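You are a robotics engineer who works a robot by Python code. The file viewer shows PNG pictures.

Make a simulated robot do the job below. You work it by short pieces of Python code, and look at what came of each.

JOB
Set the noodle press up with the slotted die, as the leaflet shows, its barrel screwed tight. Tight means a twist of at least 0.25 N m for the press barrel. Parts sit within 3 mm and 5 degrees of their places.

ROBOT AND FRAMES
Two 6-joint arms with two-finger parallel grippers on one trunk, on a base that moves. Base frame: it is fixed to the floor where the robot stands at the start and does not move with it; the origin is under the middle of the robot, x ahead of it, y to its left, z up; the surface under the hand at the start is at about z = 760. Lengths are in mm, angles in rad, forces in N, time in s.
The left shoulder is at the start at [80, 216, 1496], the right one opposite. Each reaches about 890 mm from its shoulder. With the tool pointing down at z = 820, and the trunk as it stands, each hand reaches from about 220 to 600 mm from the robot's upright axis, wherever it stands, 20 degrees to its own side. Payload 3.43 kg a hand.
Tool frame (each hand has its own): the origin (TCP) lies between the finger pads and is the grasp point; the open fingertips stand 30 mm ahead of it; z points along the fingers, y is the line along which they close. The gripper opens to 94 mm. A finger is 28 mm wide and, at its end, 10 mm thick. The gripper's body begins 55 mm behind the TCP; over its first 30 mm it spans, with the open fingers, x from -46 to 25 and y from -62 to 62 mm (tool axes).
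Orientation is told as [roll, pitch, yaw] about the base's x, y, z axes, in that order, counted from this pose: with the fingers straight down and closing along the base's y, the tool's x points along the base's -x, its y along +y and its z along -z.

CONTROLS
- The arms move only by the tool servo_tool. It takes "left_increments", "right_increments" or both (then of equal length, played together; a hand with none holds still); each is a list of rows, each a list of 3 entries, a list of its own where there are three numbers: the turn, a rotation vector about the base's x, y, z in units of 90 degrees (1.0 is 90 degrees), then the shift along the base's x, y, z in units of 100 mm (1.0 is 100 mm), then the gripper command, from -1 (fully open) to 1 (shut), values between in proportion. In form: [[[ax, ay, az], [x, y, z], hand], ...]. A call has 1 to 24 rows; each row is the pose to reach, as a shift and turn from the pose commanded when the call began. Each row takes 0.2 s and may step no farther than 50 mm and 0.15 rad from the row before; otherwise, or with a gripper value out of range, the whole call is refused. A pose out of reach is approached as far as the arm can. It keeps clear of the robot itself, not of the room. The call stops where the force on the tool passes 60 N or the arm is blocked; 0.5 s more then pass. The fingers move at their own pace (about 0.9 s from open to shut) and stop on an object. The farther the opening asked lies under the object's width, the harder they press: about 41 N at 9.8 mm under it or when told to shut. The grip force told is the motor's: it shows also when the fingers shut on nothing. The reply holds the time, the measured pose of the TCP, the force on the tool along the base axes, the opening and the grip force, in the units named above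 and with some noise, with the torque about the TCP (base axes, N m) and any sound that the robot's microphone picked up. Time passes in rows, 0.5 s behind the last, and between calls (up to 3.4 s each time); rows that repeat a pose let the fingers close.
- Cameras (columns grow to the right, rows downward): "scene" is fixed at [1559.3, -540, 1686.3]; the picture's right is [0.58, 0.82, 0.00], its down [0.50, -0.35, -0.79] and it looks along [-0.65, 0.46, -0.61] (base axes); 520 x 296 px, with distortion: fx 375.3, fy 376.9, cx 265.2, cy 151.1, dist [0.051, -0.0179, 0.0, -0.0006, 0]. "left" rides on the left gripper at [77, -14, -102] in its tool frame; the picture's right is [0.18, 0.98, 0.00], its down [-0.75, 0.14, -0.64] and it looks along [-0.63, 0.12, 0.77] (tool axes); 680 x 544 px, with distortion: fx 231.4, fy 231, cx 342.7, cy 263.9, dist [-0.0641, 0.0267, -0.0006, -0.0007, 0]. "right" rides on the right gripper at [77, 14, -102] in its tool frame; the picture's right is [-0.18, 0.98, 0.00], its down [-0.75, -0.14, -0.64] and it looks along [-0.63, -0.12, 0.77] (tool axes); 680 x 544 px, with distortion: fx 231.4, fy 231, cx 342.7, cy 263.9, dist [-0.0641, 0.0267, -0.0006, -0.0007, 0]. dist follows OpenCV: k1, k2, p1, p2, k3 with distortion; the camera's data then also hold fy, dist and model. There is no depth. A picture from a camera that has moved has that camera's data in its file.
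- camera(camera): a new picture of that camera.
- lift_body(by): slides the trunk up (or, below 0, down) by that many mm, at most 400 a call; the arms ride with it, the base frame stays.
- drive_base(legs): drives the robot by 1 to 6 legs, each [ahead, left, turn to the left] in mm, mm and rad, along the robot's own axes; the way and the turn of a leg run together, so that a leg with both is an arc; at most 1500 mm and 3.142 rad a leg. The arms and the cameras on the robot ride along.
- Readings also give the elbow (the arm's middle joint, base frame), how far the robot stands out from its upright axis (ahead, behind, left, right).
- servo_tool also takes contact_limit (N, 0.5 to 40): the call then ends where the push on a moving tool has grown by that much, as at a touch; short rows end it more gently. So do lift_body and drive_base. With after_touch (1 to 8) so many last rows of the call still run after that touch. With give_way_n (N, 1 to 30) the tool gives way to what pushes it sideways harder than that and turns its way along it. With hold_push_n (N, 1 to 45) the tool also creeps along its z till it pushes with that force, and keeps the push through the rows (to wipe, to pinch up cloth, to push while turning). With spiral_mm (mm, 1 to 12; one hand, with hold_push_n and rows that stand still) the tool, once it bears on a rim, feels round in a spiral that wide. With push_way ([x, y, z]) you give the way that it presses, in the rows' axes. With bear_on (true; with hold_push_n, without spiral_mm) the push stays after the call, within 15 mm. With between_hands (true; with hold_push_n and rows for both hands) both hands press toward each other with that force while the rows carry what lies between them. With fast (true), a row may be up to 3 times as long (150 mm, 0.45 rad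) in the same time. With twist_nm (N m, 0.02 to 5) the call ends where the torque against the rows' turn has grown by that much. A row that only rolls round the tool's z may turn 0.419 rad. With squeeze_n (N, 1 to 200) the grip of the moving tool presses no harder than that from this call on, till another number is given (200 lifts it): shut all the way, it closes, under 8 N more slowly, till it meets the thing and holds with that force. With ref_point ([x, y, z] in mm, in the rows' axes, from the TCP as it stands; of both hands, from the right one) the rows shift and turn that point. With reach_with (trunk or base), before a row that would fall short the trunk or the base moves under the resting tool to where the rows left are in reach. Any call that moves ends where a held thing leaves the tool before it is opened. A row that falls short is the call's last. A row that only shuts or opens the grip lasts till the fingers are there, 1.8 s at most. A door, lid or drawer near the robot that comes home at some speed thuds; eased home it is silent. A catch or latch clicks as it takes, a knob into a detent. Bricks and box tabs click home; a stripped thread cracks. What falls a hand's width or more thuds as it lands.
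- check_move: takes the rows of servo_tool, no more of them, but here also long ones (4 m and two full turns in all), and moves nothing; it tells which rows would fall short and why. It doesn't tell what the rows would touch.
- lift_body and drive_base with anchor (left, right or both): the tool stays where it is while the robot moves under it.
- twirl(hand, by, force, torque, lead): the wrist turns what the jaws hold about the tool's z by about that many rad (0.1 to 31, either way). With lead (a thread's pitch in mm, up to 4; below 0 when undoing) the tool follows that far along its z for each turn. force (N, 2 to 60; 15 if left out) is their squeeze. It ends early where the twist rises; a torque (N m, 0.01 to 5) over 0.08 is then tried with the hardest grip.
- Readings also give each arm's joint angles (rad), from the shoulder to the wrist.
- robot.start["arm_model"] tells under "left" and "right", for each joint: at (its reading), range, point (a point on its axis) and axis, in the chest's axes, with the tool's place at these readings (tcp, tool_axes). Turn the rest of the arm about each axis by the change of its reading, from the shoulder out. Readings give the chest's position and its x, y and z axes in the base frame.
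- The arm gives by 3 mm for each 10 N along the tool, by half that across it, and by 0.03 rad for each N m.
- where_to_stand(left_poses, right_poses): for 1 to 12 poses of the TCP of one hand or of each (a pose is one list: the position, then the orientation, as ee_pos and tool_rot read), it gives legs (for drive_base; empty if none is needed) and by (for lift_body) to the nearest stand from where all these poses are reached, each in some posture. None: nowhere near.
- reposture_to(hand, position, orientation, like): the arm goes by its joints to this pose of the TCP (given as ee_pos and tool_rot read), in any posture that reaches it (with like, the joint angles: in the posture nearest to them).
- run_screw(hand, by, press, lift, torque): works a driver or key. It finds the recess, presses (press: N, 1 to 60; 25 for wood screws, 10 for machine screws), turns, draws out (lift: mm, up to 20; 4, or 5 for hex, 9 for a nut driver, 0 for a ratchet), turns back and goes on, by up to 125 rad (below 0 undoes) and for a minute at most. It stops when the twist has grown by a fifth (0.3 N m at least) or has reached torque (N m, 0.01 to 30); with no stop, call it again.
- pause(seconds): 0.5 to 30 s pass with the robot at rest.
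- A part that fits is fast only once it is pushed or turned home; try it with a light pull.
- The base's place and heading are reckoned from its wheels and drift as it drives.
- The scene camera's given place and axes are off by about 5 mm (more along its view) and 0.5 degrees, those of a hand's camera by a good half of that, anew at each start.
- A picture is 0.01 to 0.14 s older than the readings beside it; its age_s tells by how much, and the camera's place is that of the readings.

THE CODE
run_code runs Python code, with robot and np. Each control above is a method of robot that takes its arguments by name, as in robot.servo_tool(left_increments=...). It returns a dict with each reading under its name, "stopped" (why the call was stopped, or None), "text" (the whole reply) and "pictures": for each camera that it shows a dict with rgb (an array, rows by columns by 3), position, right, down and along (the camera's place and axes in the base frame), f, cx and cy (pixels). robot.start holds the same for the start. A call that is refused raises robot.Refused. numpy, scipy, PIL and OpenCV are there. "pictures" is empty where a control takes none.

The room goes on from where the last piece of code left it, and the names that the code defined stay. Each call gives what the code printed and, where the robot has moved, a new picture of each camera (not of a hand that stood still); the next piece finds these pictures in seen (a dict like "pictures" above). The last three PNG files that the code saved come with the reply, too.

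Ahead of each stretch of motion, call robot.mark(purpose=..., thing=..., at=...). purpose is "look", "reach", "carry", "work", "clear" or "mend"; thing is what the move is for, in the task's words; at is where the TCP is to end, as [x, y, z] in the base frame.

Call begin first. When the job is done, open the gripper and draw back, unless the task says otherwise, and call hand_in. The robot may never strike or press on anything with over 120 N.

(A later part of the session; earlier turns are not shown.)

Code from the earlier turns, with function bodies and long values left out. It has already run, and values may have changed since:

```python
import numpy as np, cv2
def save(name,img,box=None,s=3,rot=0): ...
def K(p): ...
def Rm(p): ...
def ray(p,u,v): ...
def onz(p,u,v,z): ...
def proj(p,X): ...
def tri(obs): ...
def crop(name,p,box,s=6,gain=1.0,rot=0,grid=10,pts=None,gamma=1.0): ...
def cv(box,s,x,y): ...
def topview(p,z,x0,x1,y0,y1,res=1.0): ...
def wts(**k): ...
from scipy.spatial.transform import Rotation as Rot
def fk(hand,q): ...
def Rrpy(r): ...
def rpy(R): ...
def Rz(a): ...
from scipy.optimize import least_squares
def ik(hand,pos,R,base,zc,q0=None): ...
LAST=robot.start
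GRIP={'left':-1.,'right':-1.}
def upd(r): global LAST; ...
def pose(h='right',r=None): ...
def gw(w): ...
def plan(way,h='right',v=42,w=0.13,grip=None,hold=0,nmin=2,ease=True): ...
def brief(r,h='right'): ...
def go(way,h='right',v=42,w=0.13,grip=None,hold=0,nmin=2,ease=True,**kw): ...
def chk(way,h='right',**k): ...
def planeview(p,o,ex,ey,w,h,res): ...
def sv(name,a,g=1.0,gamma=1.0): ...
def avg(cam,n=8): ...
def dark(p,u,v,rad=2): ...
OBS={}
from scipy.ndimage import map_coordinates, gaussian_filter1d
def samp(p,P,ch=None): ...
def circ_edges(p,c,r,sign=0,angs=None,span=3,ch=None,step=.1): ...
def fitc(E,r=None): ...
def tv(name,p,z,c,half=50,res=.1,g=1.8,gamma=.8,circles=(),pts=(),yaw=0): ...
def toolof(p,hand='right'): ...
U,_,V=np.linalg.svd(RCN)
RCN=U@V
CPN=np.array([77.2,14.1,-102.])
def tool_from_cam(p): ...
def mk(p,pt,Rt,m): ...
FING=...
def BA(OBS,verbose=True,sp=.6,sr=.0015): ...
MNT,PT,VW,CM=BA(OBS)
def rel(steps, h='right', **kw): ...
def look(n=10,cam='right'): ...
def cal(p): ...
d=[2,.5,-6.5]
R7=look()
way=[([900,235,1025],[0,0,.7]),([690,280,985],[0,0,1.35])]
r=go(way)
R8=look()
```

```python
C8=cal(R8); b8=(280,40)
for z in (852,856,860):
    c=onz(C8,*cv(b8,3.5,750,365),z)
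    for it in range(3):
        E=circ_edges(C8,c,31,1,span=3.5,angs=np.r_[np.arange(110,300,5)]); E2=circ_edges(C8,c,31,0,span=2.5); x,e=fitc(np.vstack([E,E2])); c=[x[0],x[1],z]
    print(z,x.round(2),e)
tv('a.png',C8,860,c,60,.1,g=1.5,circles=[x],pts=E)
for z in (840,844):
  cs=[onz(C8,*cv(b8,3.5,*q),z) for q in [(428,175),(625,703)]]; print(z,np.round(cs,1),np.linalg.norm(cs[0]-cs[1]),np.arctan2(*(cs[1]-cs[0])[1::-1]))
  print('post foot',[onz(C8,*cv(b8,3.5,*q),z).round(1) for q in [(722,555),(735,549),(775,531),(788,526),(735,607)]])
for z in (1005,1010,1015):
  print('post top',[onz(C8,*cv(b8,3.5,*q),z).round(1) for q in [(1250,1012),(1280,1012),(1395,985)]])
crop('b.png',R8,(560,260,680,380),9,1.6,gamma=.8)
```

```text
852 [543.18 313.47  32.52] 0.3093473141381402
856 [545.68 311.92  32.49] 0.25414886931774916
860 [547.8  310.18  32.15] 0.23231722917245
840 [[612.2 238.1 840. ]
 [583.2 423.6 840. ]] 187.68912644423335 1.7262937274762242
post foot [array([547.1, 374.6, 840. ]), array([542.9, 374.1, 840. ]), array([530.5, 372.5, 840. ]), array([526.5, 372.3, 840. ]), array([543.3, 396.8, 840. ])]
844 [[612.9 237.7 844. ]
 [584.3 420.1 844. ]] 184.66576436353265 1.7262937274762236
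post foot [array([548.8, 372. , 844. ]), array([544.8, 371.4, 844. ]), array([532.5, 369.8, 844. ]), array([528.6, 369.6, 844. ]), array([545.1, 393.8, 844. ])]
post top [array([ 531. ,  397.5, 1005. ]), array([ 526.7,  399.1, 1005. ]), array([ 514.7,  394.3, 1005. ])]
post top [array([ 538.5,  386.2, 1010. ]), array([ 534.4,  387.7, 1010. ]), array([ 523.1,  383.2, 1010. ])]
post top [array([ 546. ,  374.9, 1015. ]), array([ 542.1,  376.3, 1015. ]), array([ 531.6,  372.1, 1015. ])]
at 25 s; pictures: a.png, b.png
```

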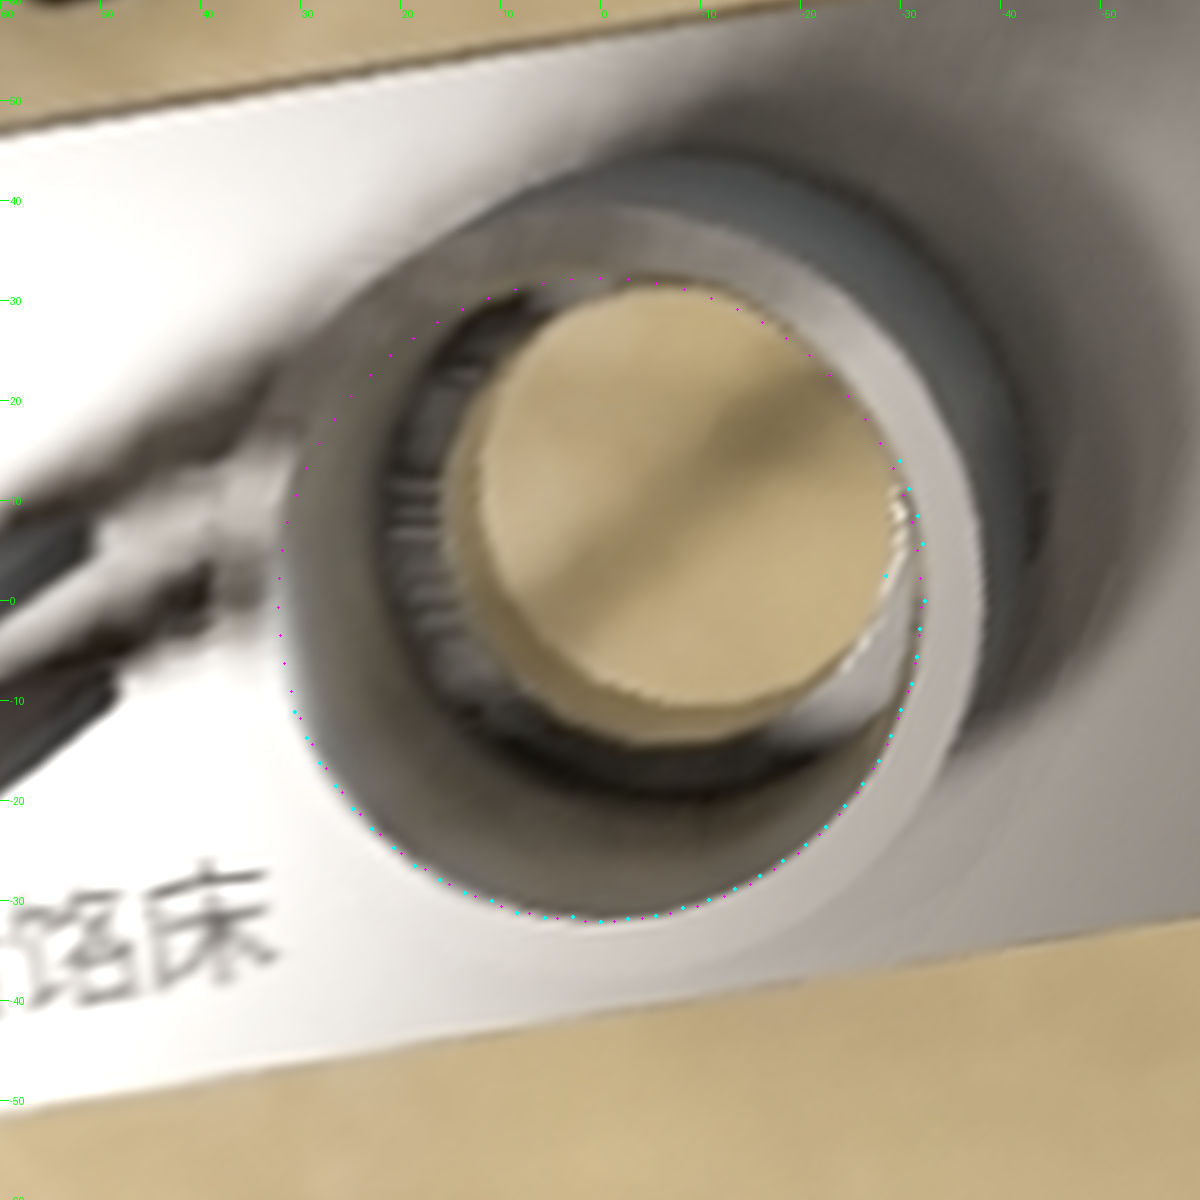

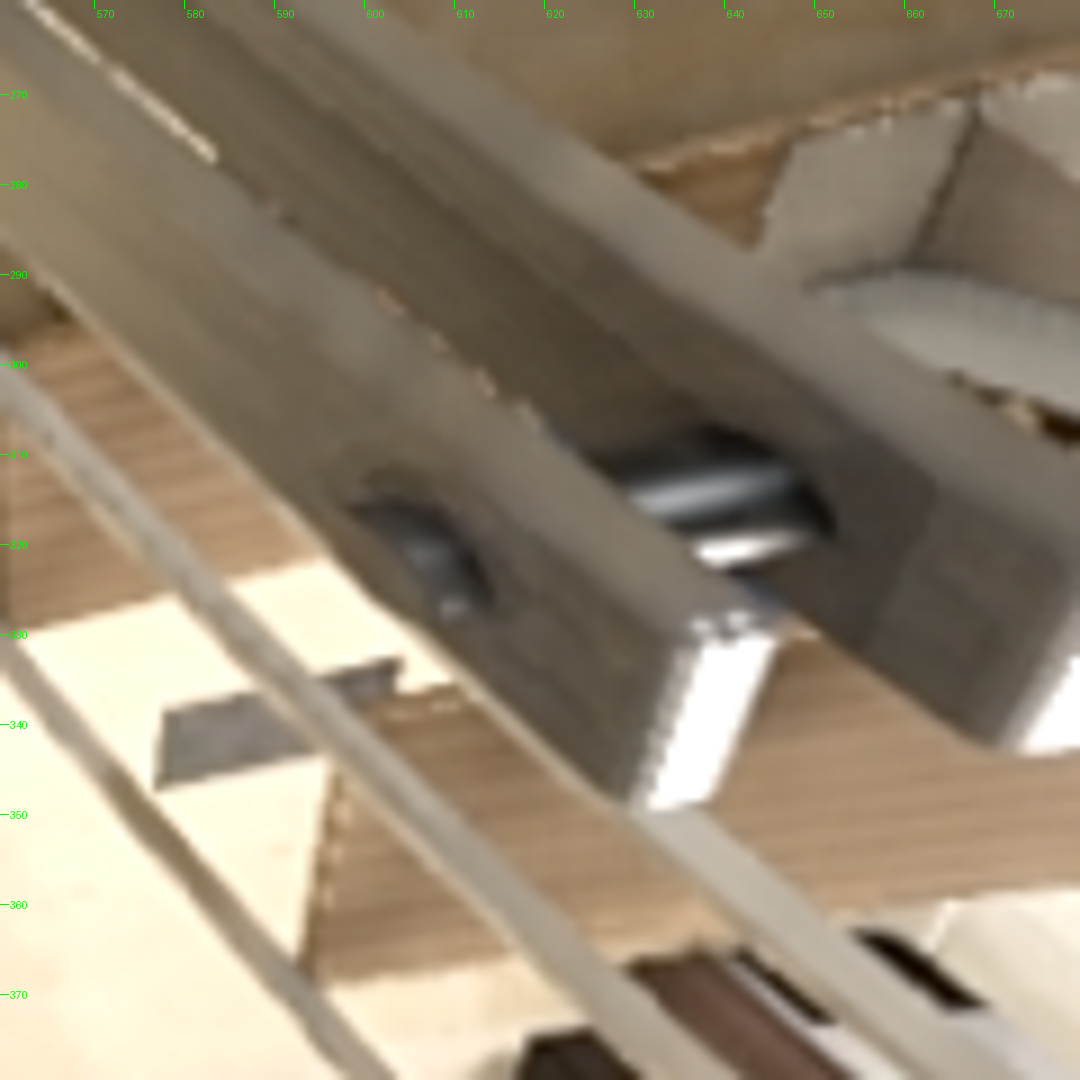

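```python
r=go([([600,295,975],[0,0,1.62]),([549,304,955],[0,0,1.722])])
R9=look(); S5=avg('scene',6)
crop('a.png',R9,(220,40,470,330),4.5,1.8,gamma=.8,grid=20)
crop('b.png',S5,(260,40,340,140),11,1.6,gamma=.8)
```

```text
t 26.6 stop None pos [549.7, 303.4, 953.0] rot [0.002, 0.003, 1.722] F [-0.1, -0.6, -1.4] T [0.0, 0.0, -0.03] w 56.3 19.6 q [-0.035, 0.255, 0.0, 1.527, 0.002, -1.785, -0.234] el [523.9, -11.1, 1126.0] chest [288.6, -192.9, 1468.1]
["right joints allow a turn about the tool's z of: [3.142, -2.618]"]
at 27 s; pictures: scene, right, a.png, b.png
```

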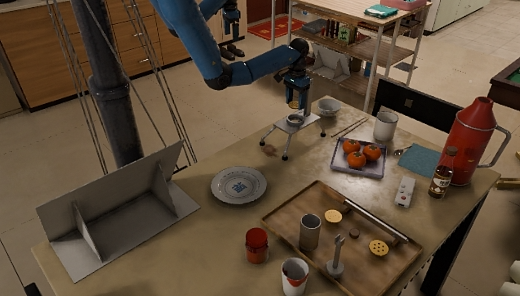

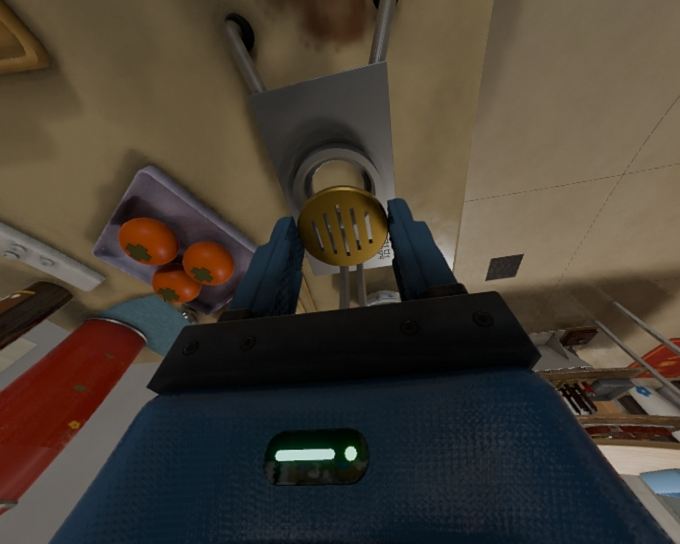

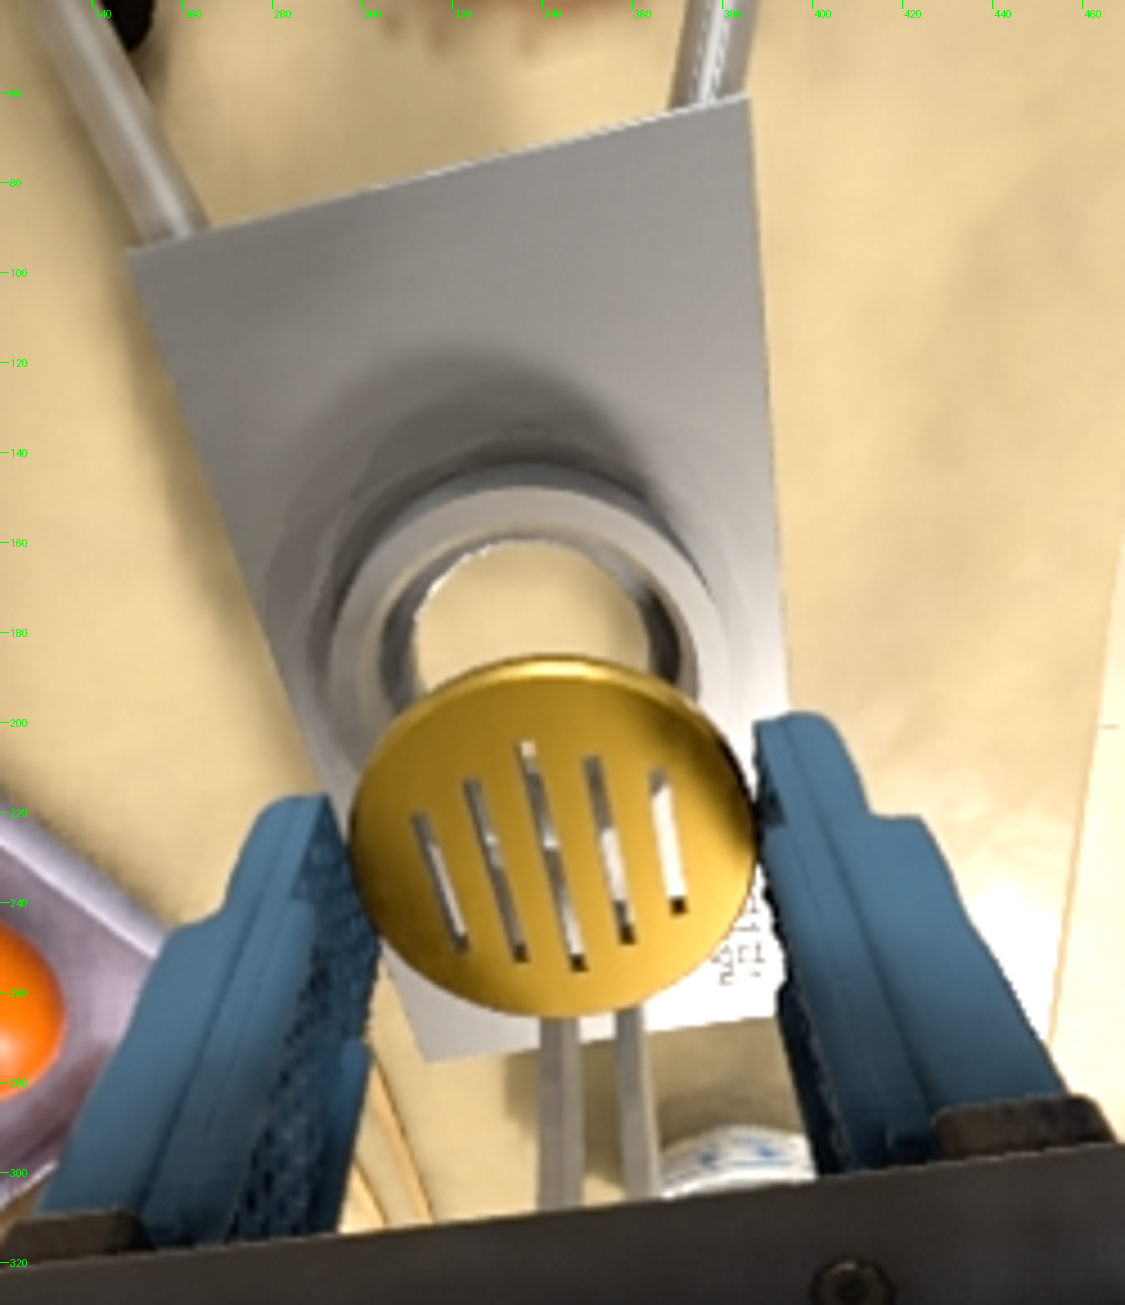

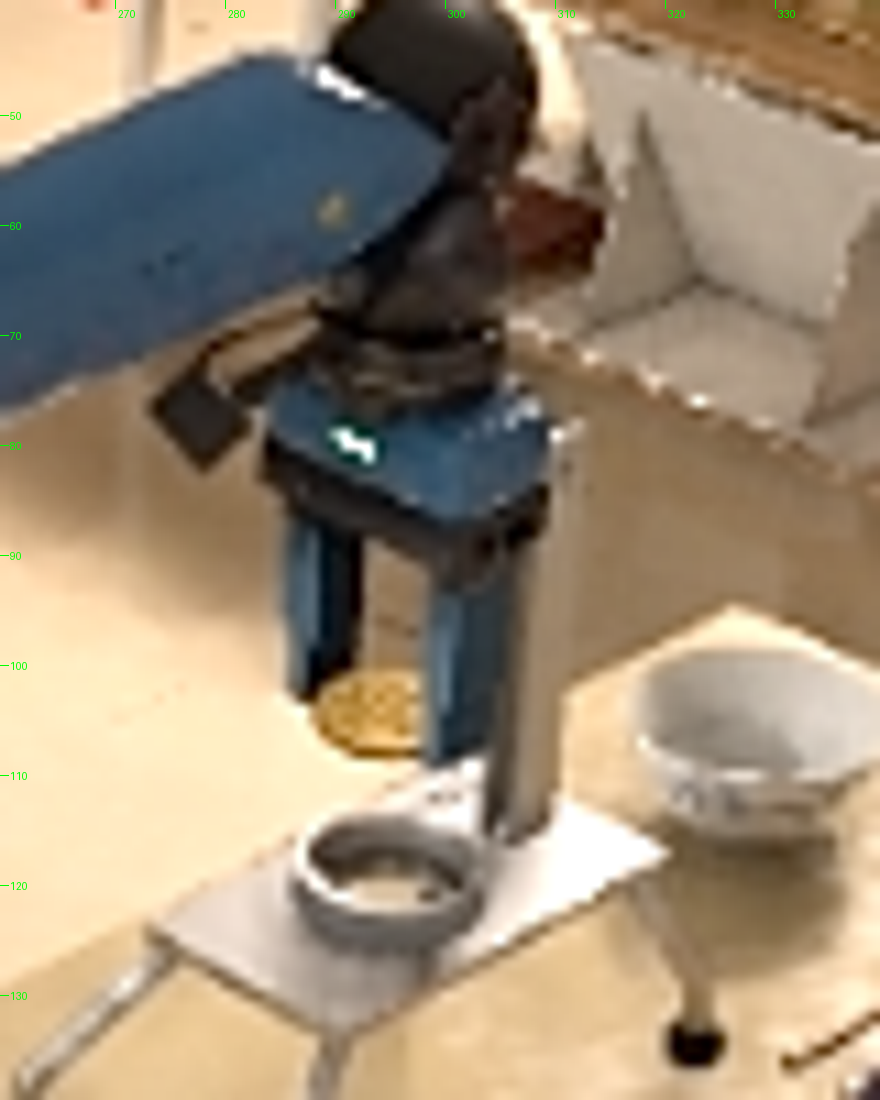

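```python
b9=(220,40)
OBS['pA']=[(R8,*cv(b8,3.5,425,176)),(R9,*cv(b9,4.5,127,255))]
OBS['pB']=[(R8,*cv(b8,3.5,626,703)),(R9,*cv(b9,4.5,425,1064))]
for k in('pA','pB'): print(tri([(cal(o[0]),o[1],o[2]) for o in OBS[k]]))
b7=(250,150)
s7={'s3a':(521,331),'s3b':(593,634),'s2a':(448,380),'s2b':(516,623),'s4a':(609,349),'s4b':(658,598),'s5a':(696,367),'s5b':(725,558),'s1a':(377,425),'s1b':(437,609)}
OBS['fine c'].append((R7,*dark(R7,*dark(R7,293,46,4),4)))
OBS['f4'].append((R7,*dark(R7,*dark(R7,300,75,4),4)))
OBS['f1'].append((R7,*dark(R7,*dark(R7,284,14,4),4)))
OBS['h1'].append((R7,*dark(R7,*cv(b7,6,648,914),3)))
FING+= [(56.3,-1,1,*cv(b9,4.5,327,795)),(56.3,1,1,*cv(b9,4.5,755,722))]
MNT,PT,VW,CM=BA(OBS)
print(PT['pA'],PT['pB'])
def camof(p): return next(c for v,c in zip(VW,CM) if v is p)
C8,C9=camof(R8),camof(R9)
for z in (856,860,864):
  for C,angs in ((C8,np.arange(110,300,5)),(C9,np.arange(190,370,5))):
    c=[547,310,z]
    if C is C8: c=onz(C8,*cv(b8,3.5,750,365),z)
    for it in range(3):
        E=circ_edges(C,c,32,1,span=2.5,angs=angs) if C is C8 else circ_edges(C,c,38.5,-1,span=3,angs=angs)
        x,e=fitc(E); c=[x[0],x[1],z]
    print(z,x.round(2),round(e,2))
tv('a.png',C9,860,[547,310],60,.1,g=1.7,circles=[(547.8,310.2,32),(547.8,310.2,38.5)])
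# die in the tool frame
ct=mk(R7,np.zeros(3),np.eye(3),MNT)
for z in (24,26,28):
    Q=np.array([onz(ct,*cv(b7,6,*s7[k]),z) for k in s7]); print(z,Q.mean(0).round(2),'len',np.linalg.norm(Q[0]-Q[1]).round(2),'w',np.linalg.norm((Q[6]+Q[7]-Q[8]-Q[9])/2).round(2),np.arctan2(*(Q[0]-Q[1])[1::-1]))
    ct9=mk(R9,np.zeros(3),np.eye(3),MNT)
    E=circ_edges(ct9,[Q.mean(0)[0],Q.mean(0)[1],z],28,-1,ch=[.5,.5,-1.2],span=3); print(fitc(E))
print(np.linalg.norm(PT['s3a']-PT['s3b']),np.linalg.norm((PT['s5a']+PT['s5b']-PT['s1a']-PT['s1b'])/2))
```

```text
(array([614.98374863, 235.47770611, 852.67850684]), [array([-0.2, -1.6]), array([0.2, 1.8])])
(array([586.56558989, 412.15479025, 852.14605879]), [array([-0.3, -0.6]), array([0.1, 0.7])])
mount [0.0019 0.0001 0.0032] [-0.81  0.59  1.69] sd [0.0023 0.0024 0.002 ] [0.94 0.43 1.56] fing [ 1.62 13.75 29.96] rms 0.38
 view 0 [1075.6  147.6  890.3] [ 0.  -0.5  0.4] [-0.0003 -0.0002  0.0002]
 view 1 [1009.3  124.1 1086. ] [ 0.1 -0.1 -0.2] [-0.0003  0.0001  0.0005]
 view 2 [1074.9  148.1 1084.1] [0.2 0.  0.1] [ 0.     -0.0004  0.0003]
 view 3 [1075.3  148.8  814.5] [-0.2  0.4 -0.1] [ 0.0001  0.     -0.0009]
 view 4 [1077.3  148.9  807.9] [-0.1  0.2 -0.2] [ 0.      0.0001 -0.0001]
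 view 5 [686.6 279.8 988.1] [-0.1 -0.8 -0. ] [-0.0005  0.0001  0.0003]
 view 6 [549.6 304.5 952.4] [0.1 0.8 0. ] [ 0.0004 -0.0001  0.0003]
[615.22926887 235.47083023 852.39957573] [586.37206396 411.30851614 852.79145724]
856 [546.62 310.86  33.13] 0.06
856 [551.24 310.25  36.75] 0.47
860 [548.55 309.08  32.59] 0.08
860 [546.77 317.74  39.74] 1.52
864 [550.42 307.32  32.03] 0.11
864 [544.74 318.13  40.31] 1.55
24 [-0.23  0.24 24.  ] len 37.79 w 32.46 -0.01761447172908855
(array([ 0.68594591,  0.42053316, 28.71143687]), np.float64(0.1905730174260345))
26 [-1.47e+00  1.00e-02  2.60e+01] len 38.4 w 32.98 -0.0176144717290886
(array([-0.53791929,  0.18277538, 29.17900304]), np.float64(0.19369360956148718))
28 [-2.7  -0.22 28.  ] len 39.01 w 33.51 -0.01761447172908864
(array([-1.86180978, -0.07307073, 29.57144426]), np.float64(0.15356322050537052))
37.62232319009551 32.452106146507965
at 27 s; pictures: a.png
```

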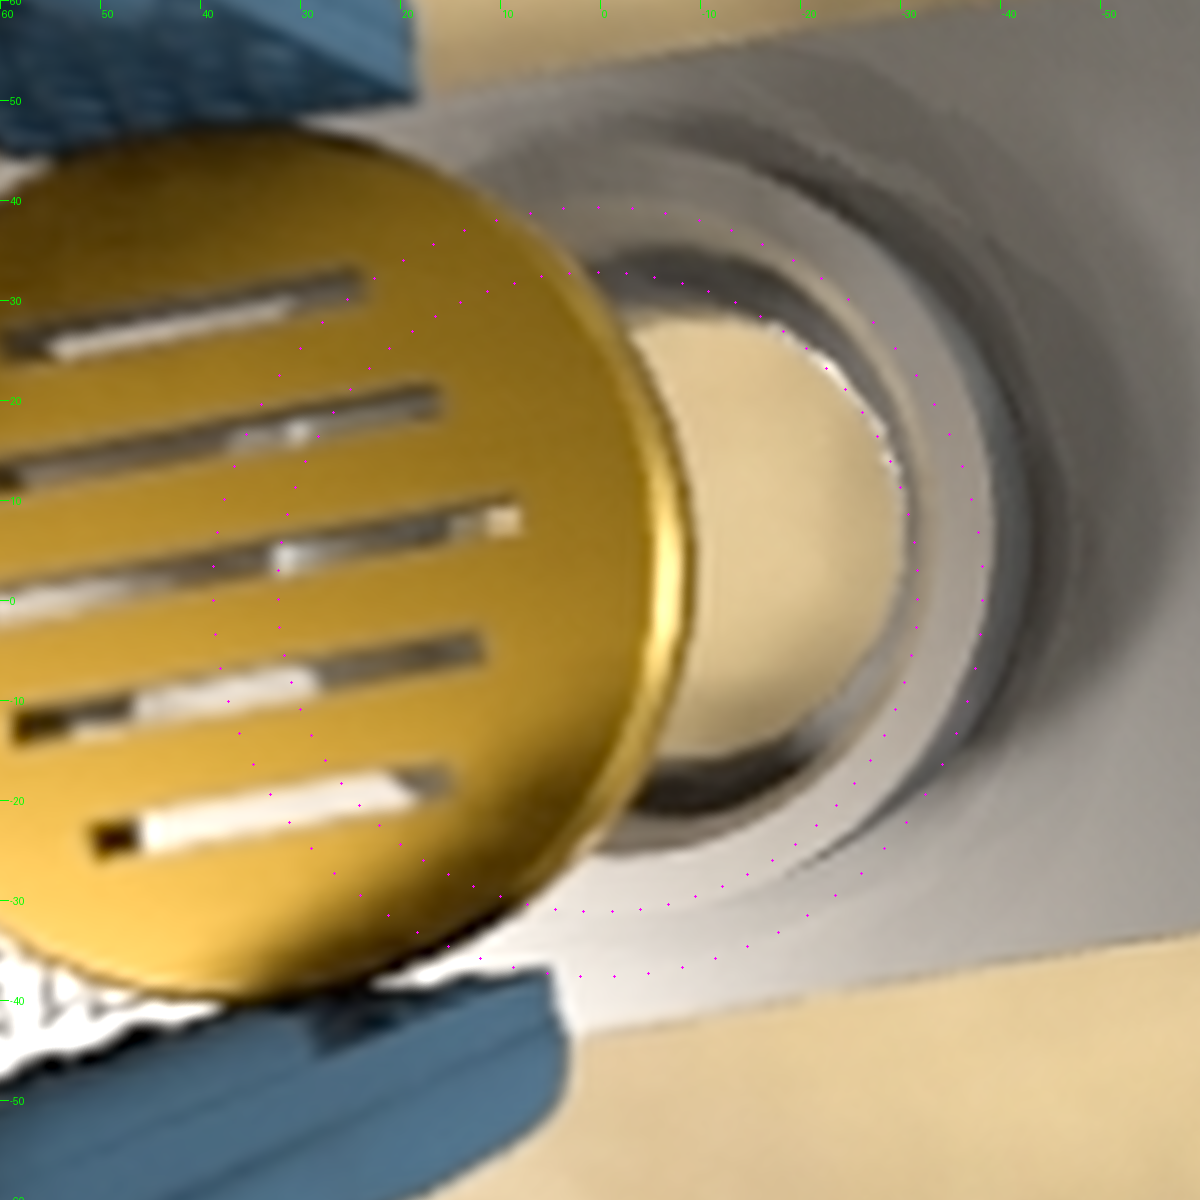

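```python
for z in (868,871,874):
    c=onz(C8,*cv(b8,3.5,750,365),z)
    for it in range(3):
        E=circ_edges(C8,c,31,1,span=2.5,angs=np.arange(110,300,5)); x8,e=fitc(E); c=[x8[0],x8[1],z]
    Eo=circ_edges(C8,c,37,-1,span=2.,angs=np.arange(255,365,5)); ro=np.median(np.linalg.norm(Eo[:,:2]-x8[:2],axis=1))
    c=[554,306,z]
    for it in range(3):
        E=circ_edges(C9,c,36.5,-1,span=2,angs=np.arange(225,365,4)); x9,e9=fitc(E); x9b,_=fitc(E,ro); c=[x9b[0],x9b[1],z]
    print(z,x8.round(2),round(ro,2),x9.round(2),x9b[:2].round(2),round(e9,2))
tv('a.png',C9,871,[554,305],60,.1,g=1.7,circles=[(553.8,304.3,31),(553.8,304.3,37)])
tv('b.png',C8,871,[554,305],60,.1,g=1.5,circles=[(553.8,304.3,31),(553.8,304.3,37)])
print('post foot',[onz(C8,*cv(b8,3.5,*q),852.5).round(1) for q in [(722,555),(735,549),(775,531),(788,526),(735,607)]])
bp=(560,260)
for z in (1015,1020,1025):
  print('post top',[onz(C8,*cv(bp,9,*q),z).round(1) for q in [(690,635),(775,625),(640,812),(1010,752)]])
print([onz(C9,*cv(b9,4.5,*q),852.5).round(1) for q in [(127,255),(749,97),(425,1064)]])
```

```text
868 [552.31 305.54  31.47] 37.1 [553.83 305.92  37.06] [553.81 305.96] 0.09
871 [553.7  304.22  31.03] 36.6 [553.71 304.62  36.44] [553.64 304.8 ] 0.07
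874 [555.09 302.87  30.58] 36.1 [553.59 303.37  35.86] [553.49 303.65] 0.08
post foot [array([552.5, 365. , 852.5]), array([548.6, 364.4, 852.5]), array([536.8, 362.9, 852.5]), array([533. , 362.7, 852.5]), array([548.9, 385.9, 852.5])]
post top [array([ 545.9,  374.8, 1015. ]), array([ 542.1,  375. , 1015. ]), array([ 540.8,  400.3, 1015. ]), array([ 524.8,  397. , 1015. ])]
post top [array([ 553.4,  363.4, 1020. ]), array([ 549.9,  363.6, 1020. ]), array([ 548.7,  387.2, 1020. ]), array([ 533.7,  384.1, 1020. ])]
post top [array([ 560.9,  352. , 1025. ]), array([ 557.6,  352.2, 1025. ]), array([ 556.5,  374.1, 1025. ]), array([ 542.6,  371.2, 1025. ])]
[array([615.2, 235.4, 852.5]), array([517.8, 219.3, 852.5]), array([586.4, 411.6, 852.5])]
at 27 s; pictures: a.png, b.png
```

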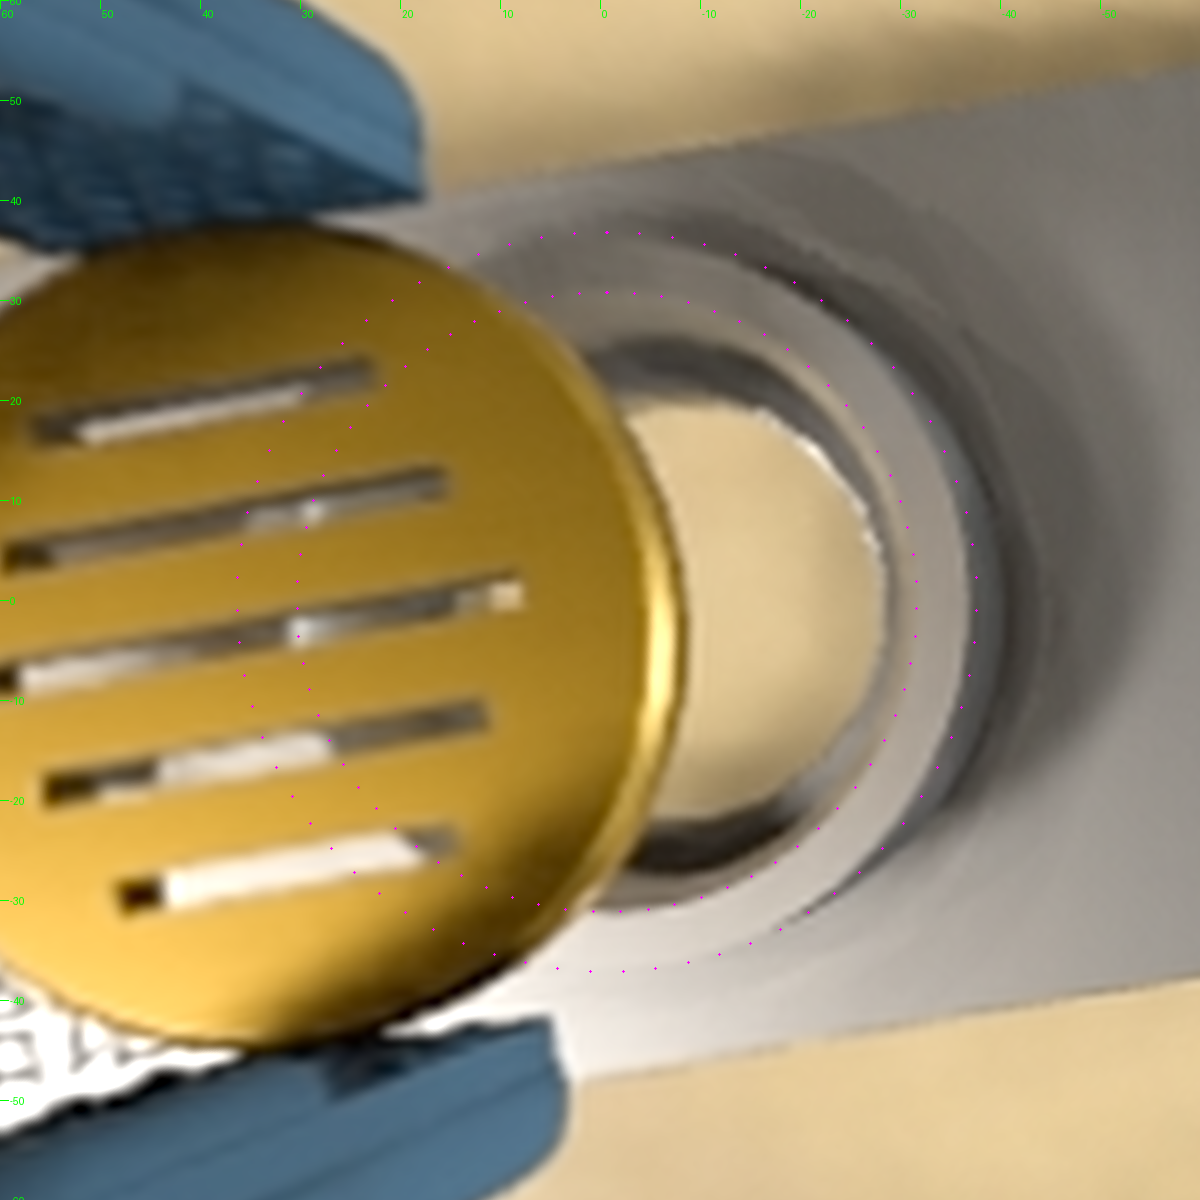

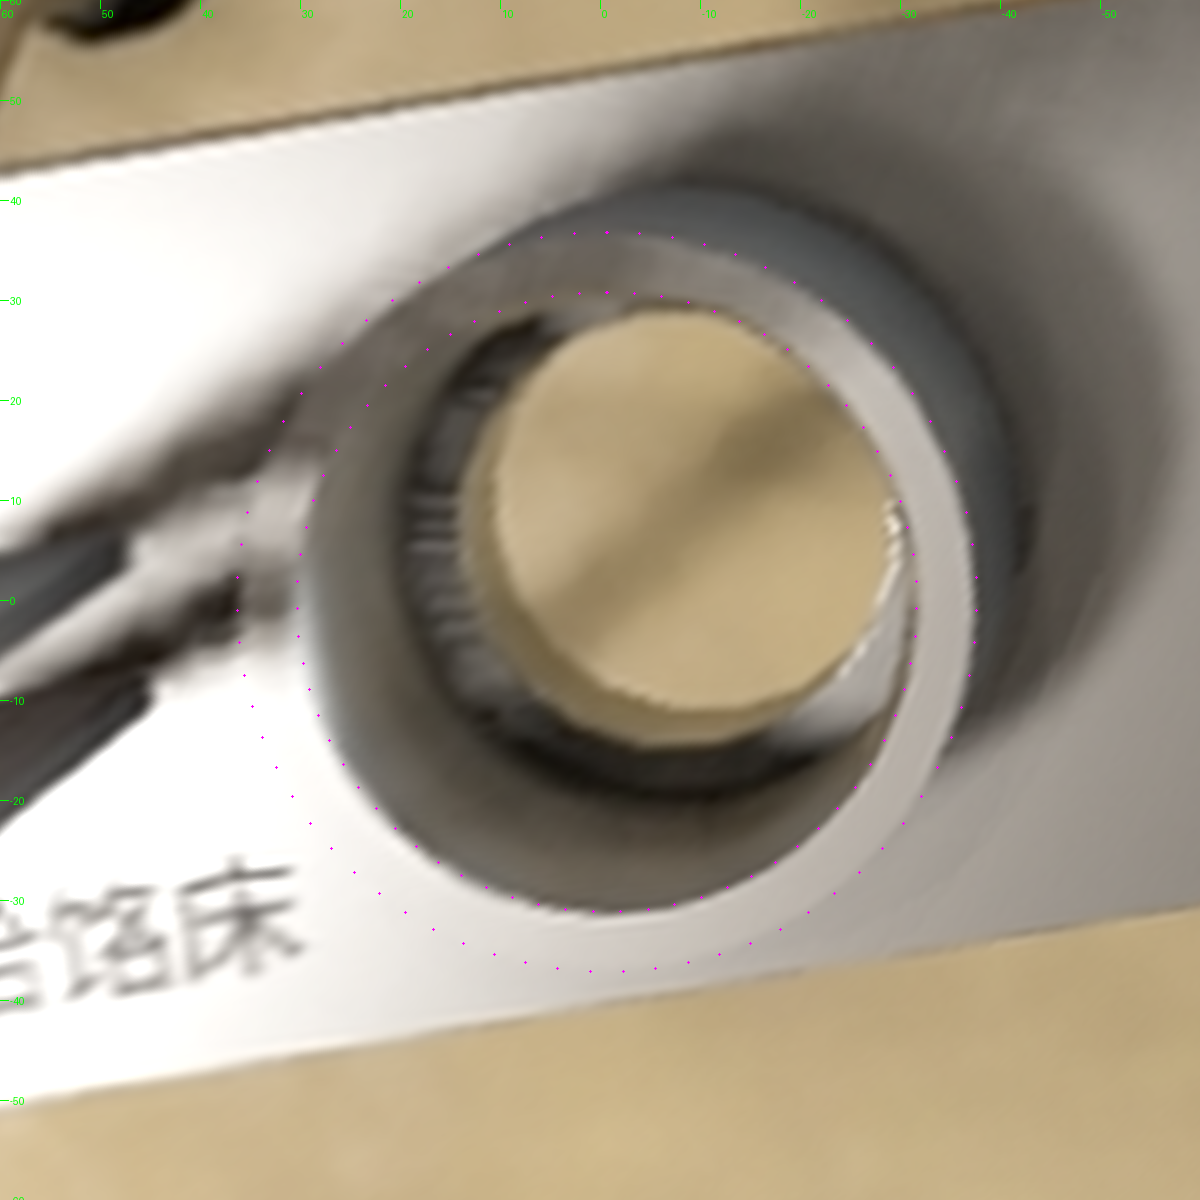

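```python
robot.mark(purpose='carry',thing='slotted die',at=[553.7,305,901])
pc=np.array([549.6,304.5,952.4]); dx,dy=553.7-pc[0],305.0-pc[1]
st=[([dx*.5,dy*.5,-12],None,1),([dx,dy,-28],None,1),([dx,dy,-42],None,1)]+[([dx,dy,z],None,1) for z in np.arange(-44,-57,-1.5)]+[([0,0,.8],None,1)]
r=rel(st,contact_limit=3,after_touch=1)
R10=look()
crop('a.png',R10,(250,120,450,330),5.5,1.8,gamma=.8)
C10=cal(R10); print(R10['tool'][0])
c=[553.7,305,871]
for z in (868,871):
    c[2]=z
    for it in range(3):
        E=circ_edges(C10,c,36.5,-1,span=2,angs=np.arange(225,330,4)); x,e=fitc(E,36.6+(871-z)/6); c=[x[0],x[1],z]
    print(z,x,e)
```

```text
Traceback (most recent call last):
  File "code29", line 5, in <module>
    r=rel(st,contact_limit=3,after_touch=1)
  File "code23", line 5, in rel
    r=robot.servo_tool(**{h+'_increments':rows},**kw); GRIP[h]=rows[-1][2]; upd(r); brief(r,h); return r
Refused: row 13 steps farther than a row can; nothing moved
at 27 s; pictures: scene
```

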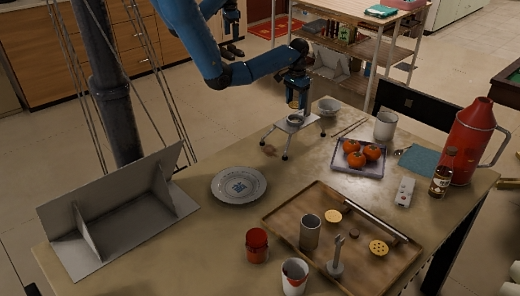

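```python
st=st[:-1]; st.append((np.add(st[-1][0],[0,0,.8]),None,1))
r=rel(st,contact_limit=3,after_touch=1)
R10=look()
crop('a.png',R10,(250,120,450,330),5.5,1.8,gamma=.8)
C10=cal(R10); print(R10['tool'][0])
c=[553.7,305,871]
for z in (868,871):
    c[2]=z
    for it in range(3):
        E=circ_edges(C10,c,36.5,-1,span=2,angs=np.arange(225,330,4)); x,e=fitc(E,36.6+(871-z)/6); c=[x[0],x[1],z]
    print(z,x,e)
```

```text
t 30.5 stop None pos [555.7, 303.9, 898.3] rot [0.001, 0.005, 1.72] F [0.5, 0.8, -0.4] T [0.02, -0.02, -0.01] w 56.3 19.4 q [-0.021, 0.257, 0.0, 1.354, 0.002, -1.616, -0.248] el [526.9, -14.3, 1127.0] chest [288.5, -192.7, 1468.1]
["right joints allow a turn about the tool's z of: [3.142, -2.618]"]
[555.30708144 304.80170978 898.10701454]
868 [553.41957325 304.13753578  17.12572199] 0.4038200719454821
871 [553.75941985 302.42968745  16.97929231] 0.6738226398228448
at 31 s; pictures: scene, right, a.png
```

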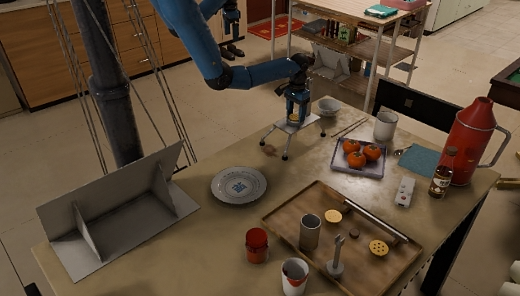

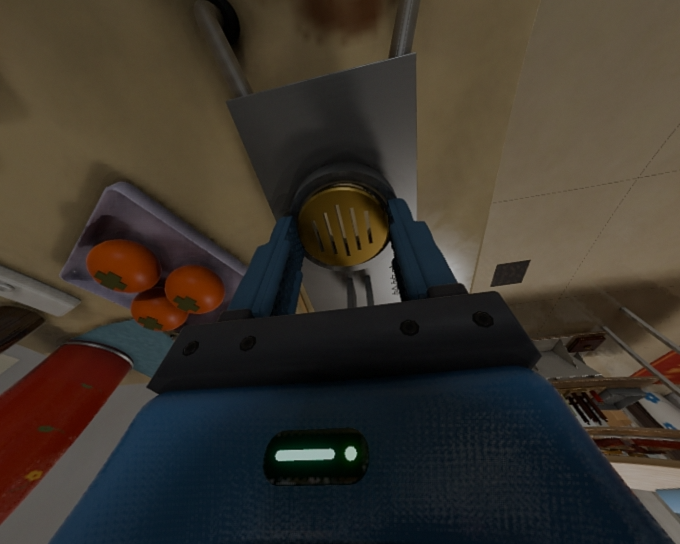

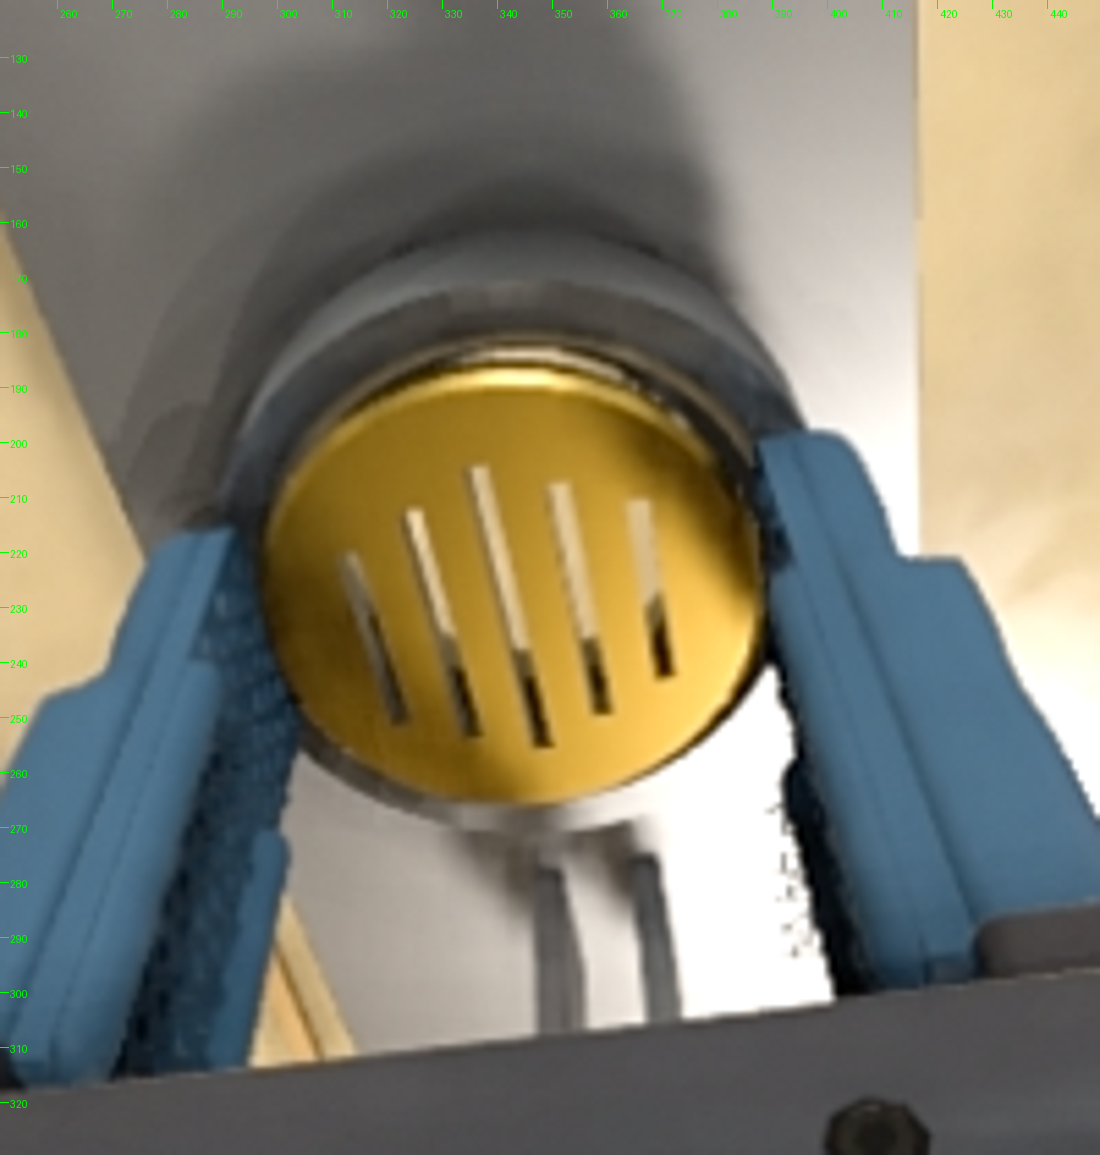

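```python
def edge_line(p,a,b,sign=0,span=3,n=25,ch=None):
    # sub-pixel edge points along the image segment a-b
    a=np.array(a,float);b=np.array(b,float); t=(b-a)/np.linalg.norm(b-a); nn=np.array([-t[1],t[0]]); ss=np.arange(-span,span,.1)
    img=p['rgb'].astype(float); g=img.mean(2) if ch is None else img@np.array(ch,float)
    P=a+np.linspace(0,1,n)[:,None,None]*(b-a)+ss[None,:,None]*nn
    v=gaussian_filter1d(map_coordinates(g,[P[...,1],P[...,0]],order=3,mode='nearest'),3,axis=1,order=1); v=np.abs(v) if sign==0 else v*sign
    return P[np.arange(n),v.argmax(1)]
def fitline(E):
    w=np.ones(len(E))
    for i in range(8):
        m=(E*w[:,None]).sum(0)/w.sum(); _,_,V=np.linalg.svd((E-m)*np.sqrt(w)[:,None]); d=(E-m)@V[-1]; w=1/(1+(d/.3)**2)
    return m,V[0]
def corner(p,c,a,b,ch=(1,0,-1)):
    c=np.array(c,float); L=[]
    for q in (a,b):
        t=(np.array(q)-c); t=t/np.linalg.norm(t); L.append(fitline(edge_line(p,c+4*t,q,ch=ch)))
    s=np.linalg.solve(np.c_[L[0][1],-L[1][1]],L[1][0]-L[0][0]); return L[0][0]+s[0]*L[0][1]
crop('a.png',R10,(215,40,435,130),7,2,gamma=.8)
crop('b.png',R8,(490,0,570,60),10,2,gamma=.8)
print(corner(R10,(226,101),(290,86),(245,148)),corner(R10,(416,54),(340,73),(416,120)))
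print(corner(R9,(247.7,96.2),(310,80.5),(265,140)),corner(R9,(386,61),(320,78),(390,130)))
print(corner(R8,(401,89.8),(440,60),(425,145)))
```

```text
[224.58433075 100.24954479] [415.45130553  51.73210728]
[246.65019645  95.31663484] [385.98355298  59.58348019]
[399.63469014  88.09988545]
at 31 s; pictures: a.png, b.png
```

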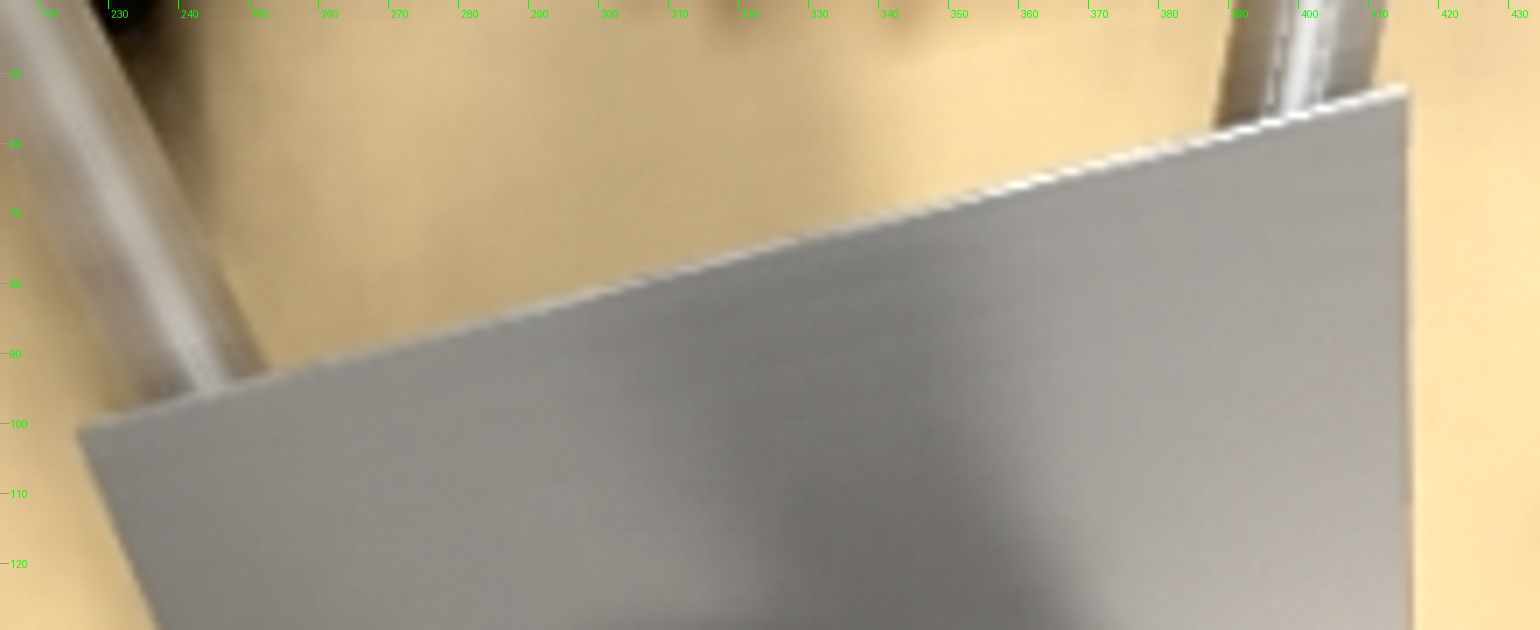

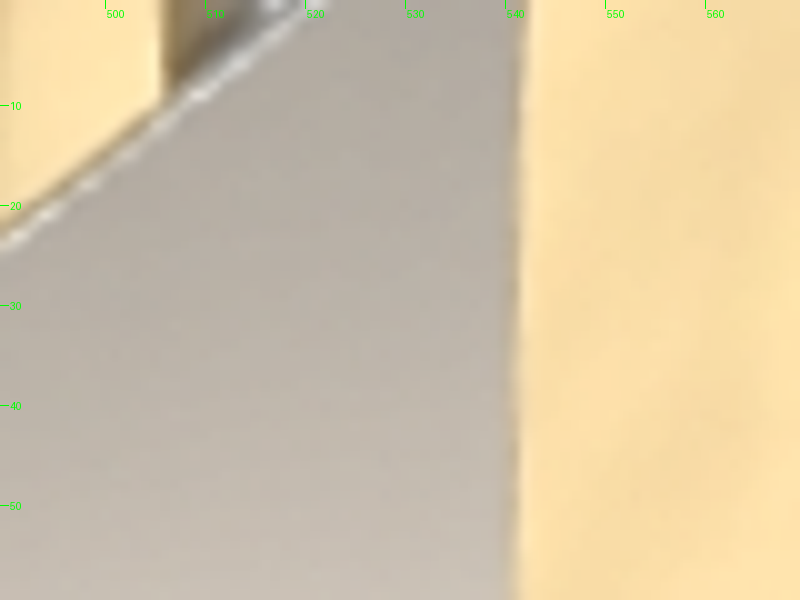

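```python
l1=fitline(edge_line(R8,(470,40),(515,5),ch=(1,0,-1))); l2=fitline(edge_line(R8,(542.5,2),(541,90),ch=(1,0,-1)))
s_=np.linalg.solve(np.c_[l1[1],-l2[1]],l2[0]-l1[0]); pc8=l1[0]+s_[0]*l1[1]; print(pc8)
OBS['pA']=[(R8,*cv(b8,3.5,425,176)),(R9,247.0,95.5),(R10,225,100.4)]
OBS['pC']=[(R9,385.98,59.8),(R10,415.45,51.9),(R8,pc8[0],pc8[1]+1)]
MNT,PT,VW,CM=BA(OBS)
for k in ('pA','pB','pC'): print(k,PT[k].round(1),[ (proj(camof(o[0]),PT[k])[0]-o[1:]).round(1) for o in OBS[k]])
C8,C9,C10=camof(R8),camof(R9),camof(R10)
for z in (864,867,870):
    c=onz(C8,*cv(b8,3.5,750,365),z)
    for it in range(3):
        E=circ_edges(C8,c,31.5,1,span=2.5,angs=np.arange(110,300,5)); x8,e=fitc(E); c=[x8[0],x8[1],z]
    c=[554,306+(868-z)*.4,z]
    for it in range(3):
        E=circ_edges(C9,c,37,-1,span=2,angs=np.arange(225,365,4)); x9,e9=fitc(E); c=[x9[0],x9[1],z]
    b10=(250,120)
    Eo=np.array([onz(C10,*cv(b10,5.5,*q),z) for q in [(520,280),(400,298),(300,362),(262,415),(640,298),(720,345),(770,400),(560,835)]]); x10,_=fitc(Eo)
    Ei=np.array([onz(C10,*cv(b10,5.5,*q),z) for q in [(520,333),(420,348),(335,395),(640,355),(710,403),(700,735),(420,807),(330,765)]]); x10i,_=fitc(Ei)
    print(z,x8.round(2),x9.round(2),x10.round(2),x10i.round(2))
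```

```text
[541.3774494  -17.79568603]
mount [ 0.0018 -0.      0.0034] [-0.95  0.55  1.91] sd [0.0022 0.0024 0.002 ] [0.93 0.42 1.54] fing [ 1.55 13.73 29.95] rms 0.42
 view 0 [1075.6  147.7  890.3] [ 0.  -0.5  0.4] [-0.0003 -0.0002  0.0002]
 view 1 [1009.3  124.1 1086. ] [ 0.1 -0.1 -0.2] [-0.0003  0.0001  0.0005]
 view 2 [1074.9  148.1 1084.1] [0.2 0.  0.1] [ 0.     -0.0004  0.0003]
 view 3 [1075.3  148.8  814.5] [-0.2  0.4 -0.1] [ 0.0001  0.     -0.0009]
 view 4 [1077.3  148.9  807.9] [-0.1  0.2 -0.2] [ 0.      0.0001 -0.0001]
 view 5 [686.8 279.5 987.9] [ 0.  -1.  -0.2] [-0.0004 -0.0002 -0.0005]
 view 6 [549.3 304.5 952.3] [-0.1  0.8 -0.1] [ 0.0002  0.0001 -0.0003]
 view 7 [555.4 304.9 898.4] [0.1 0.1 0.3] [-0.0001 -0.0001  0.0017]
pA [615.4 235.1 851.9] [array([-0.1, -0.5]), array([-0.,  0.]), array([0. , 0.3])]
pB [586.4 412.2 851.4] [array([0. , 0.1]), array([-0. , -0.1])]
pC [517.3 218.8 850.8] [array([0.1, 0.1]), array([-0. , -0.2]), array([0. , 0.1])]
864 [550.84 307.07  31.97] [553.73 307.55  37.76] [554.2  309.08  38.56] [555.33 310.19  34.34]
867 [552.24 305.74  31.55] [553.63 306.24  37.13] [554.17 307.27  37.71] [555.27 308.35  33.57]
870 [553.67 304.42  31.13] [553.47 305.09  36.64] [554.13 305.45  36.85] [555.21 306.52  32.81]
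at 31 s; pictures: none, as the robot has not moved
```

```python
dx,dy=-2.0,1.4
st=[([dx*.6,dy*.6,0],None,1),([dx,dy,0],None,1)]+[([dx,dy,z],None,1) for z in np.arange(-.7,-5.1,-.7)]
st.append((np.add(st[-1][0],[0,0,.7]),None,1))
r=rel(st,contact_limit=3,after_touch=1)
R11=look(); print(R11['tool'][0])
crop('a.png',R11,(250,120,450,330),5.5,1.8,gamma=.8)
```

```text
t 33.0 stop None pos [552.2, 306.6, 897.1] rot [0.002, 0.003, 1.723] F [-0.3, -0.5, -1.1] T [-0.02, 0.01, -0.03] w 56.3 19.5 q [-0.03, 0.26, 0.0, 1.349, 0.002, -1.613, -0.239] el [523.7, -11.7, 1128.1] chest [288.6, -192.6, 1468.1]
["right joints allow a turn about the tool's z of: [3.142, -2.618]", 'a touch in row 8; it went on from row 10']
[551.81879501 306.74971278 897.81863634]
at 33 s; pictures: scene, right, a.png
```

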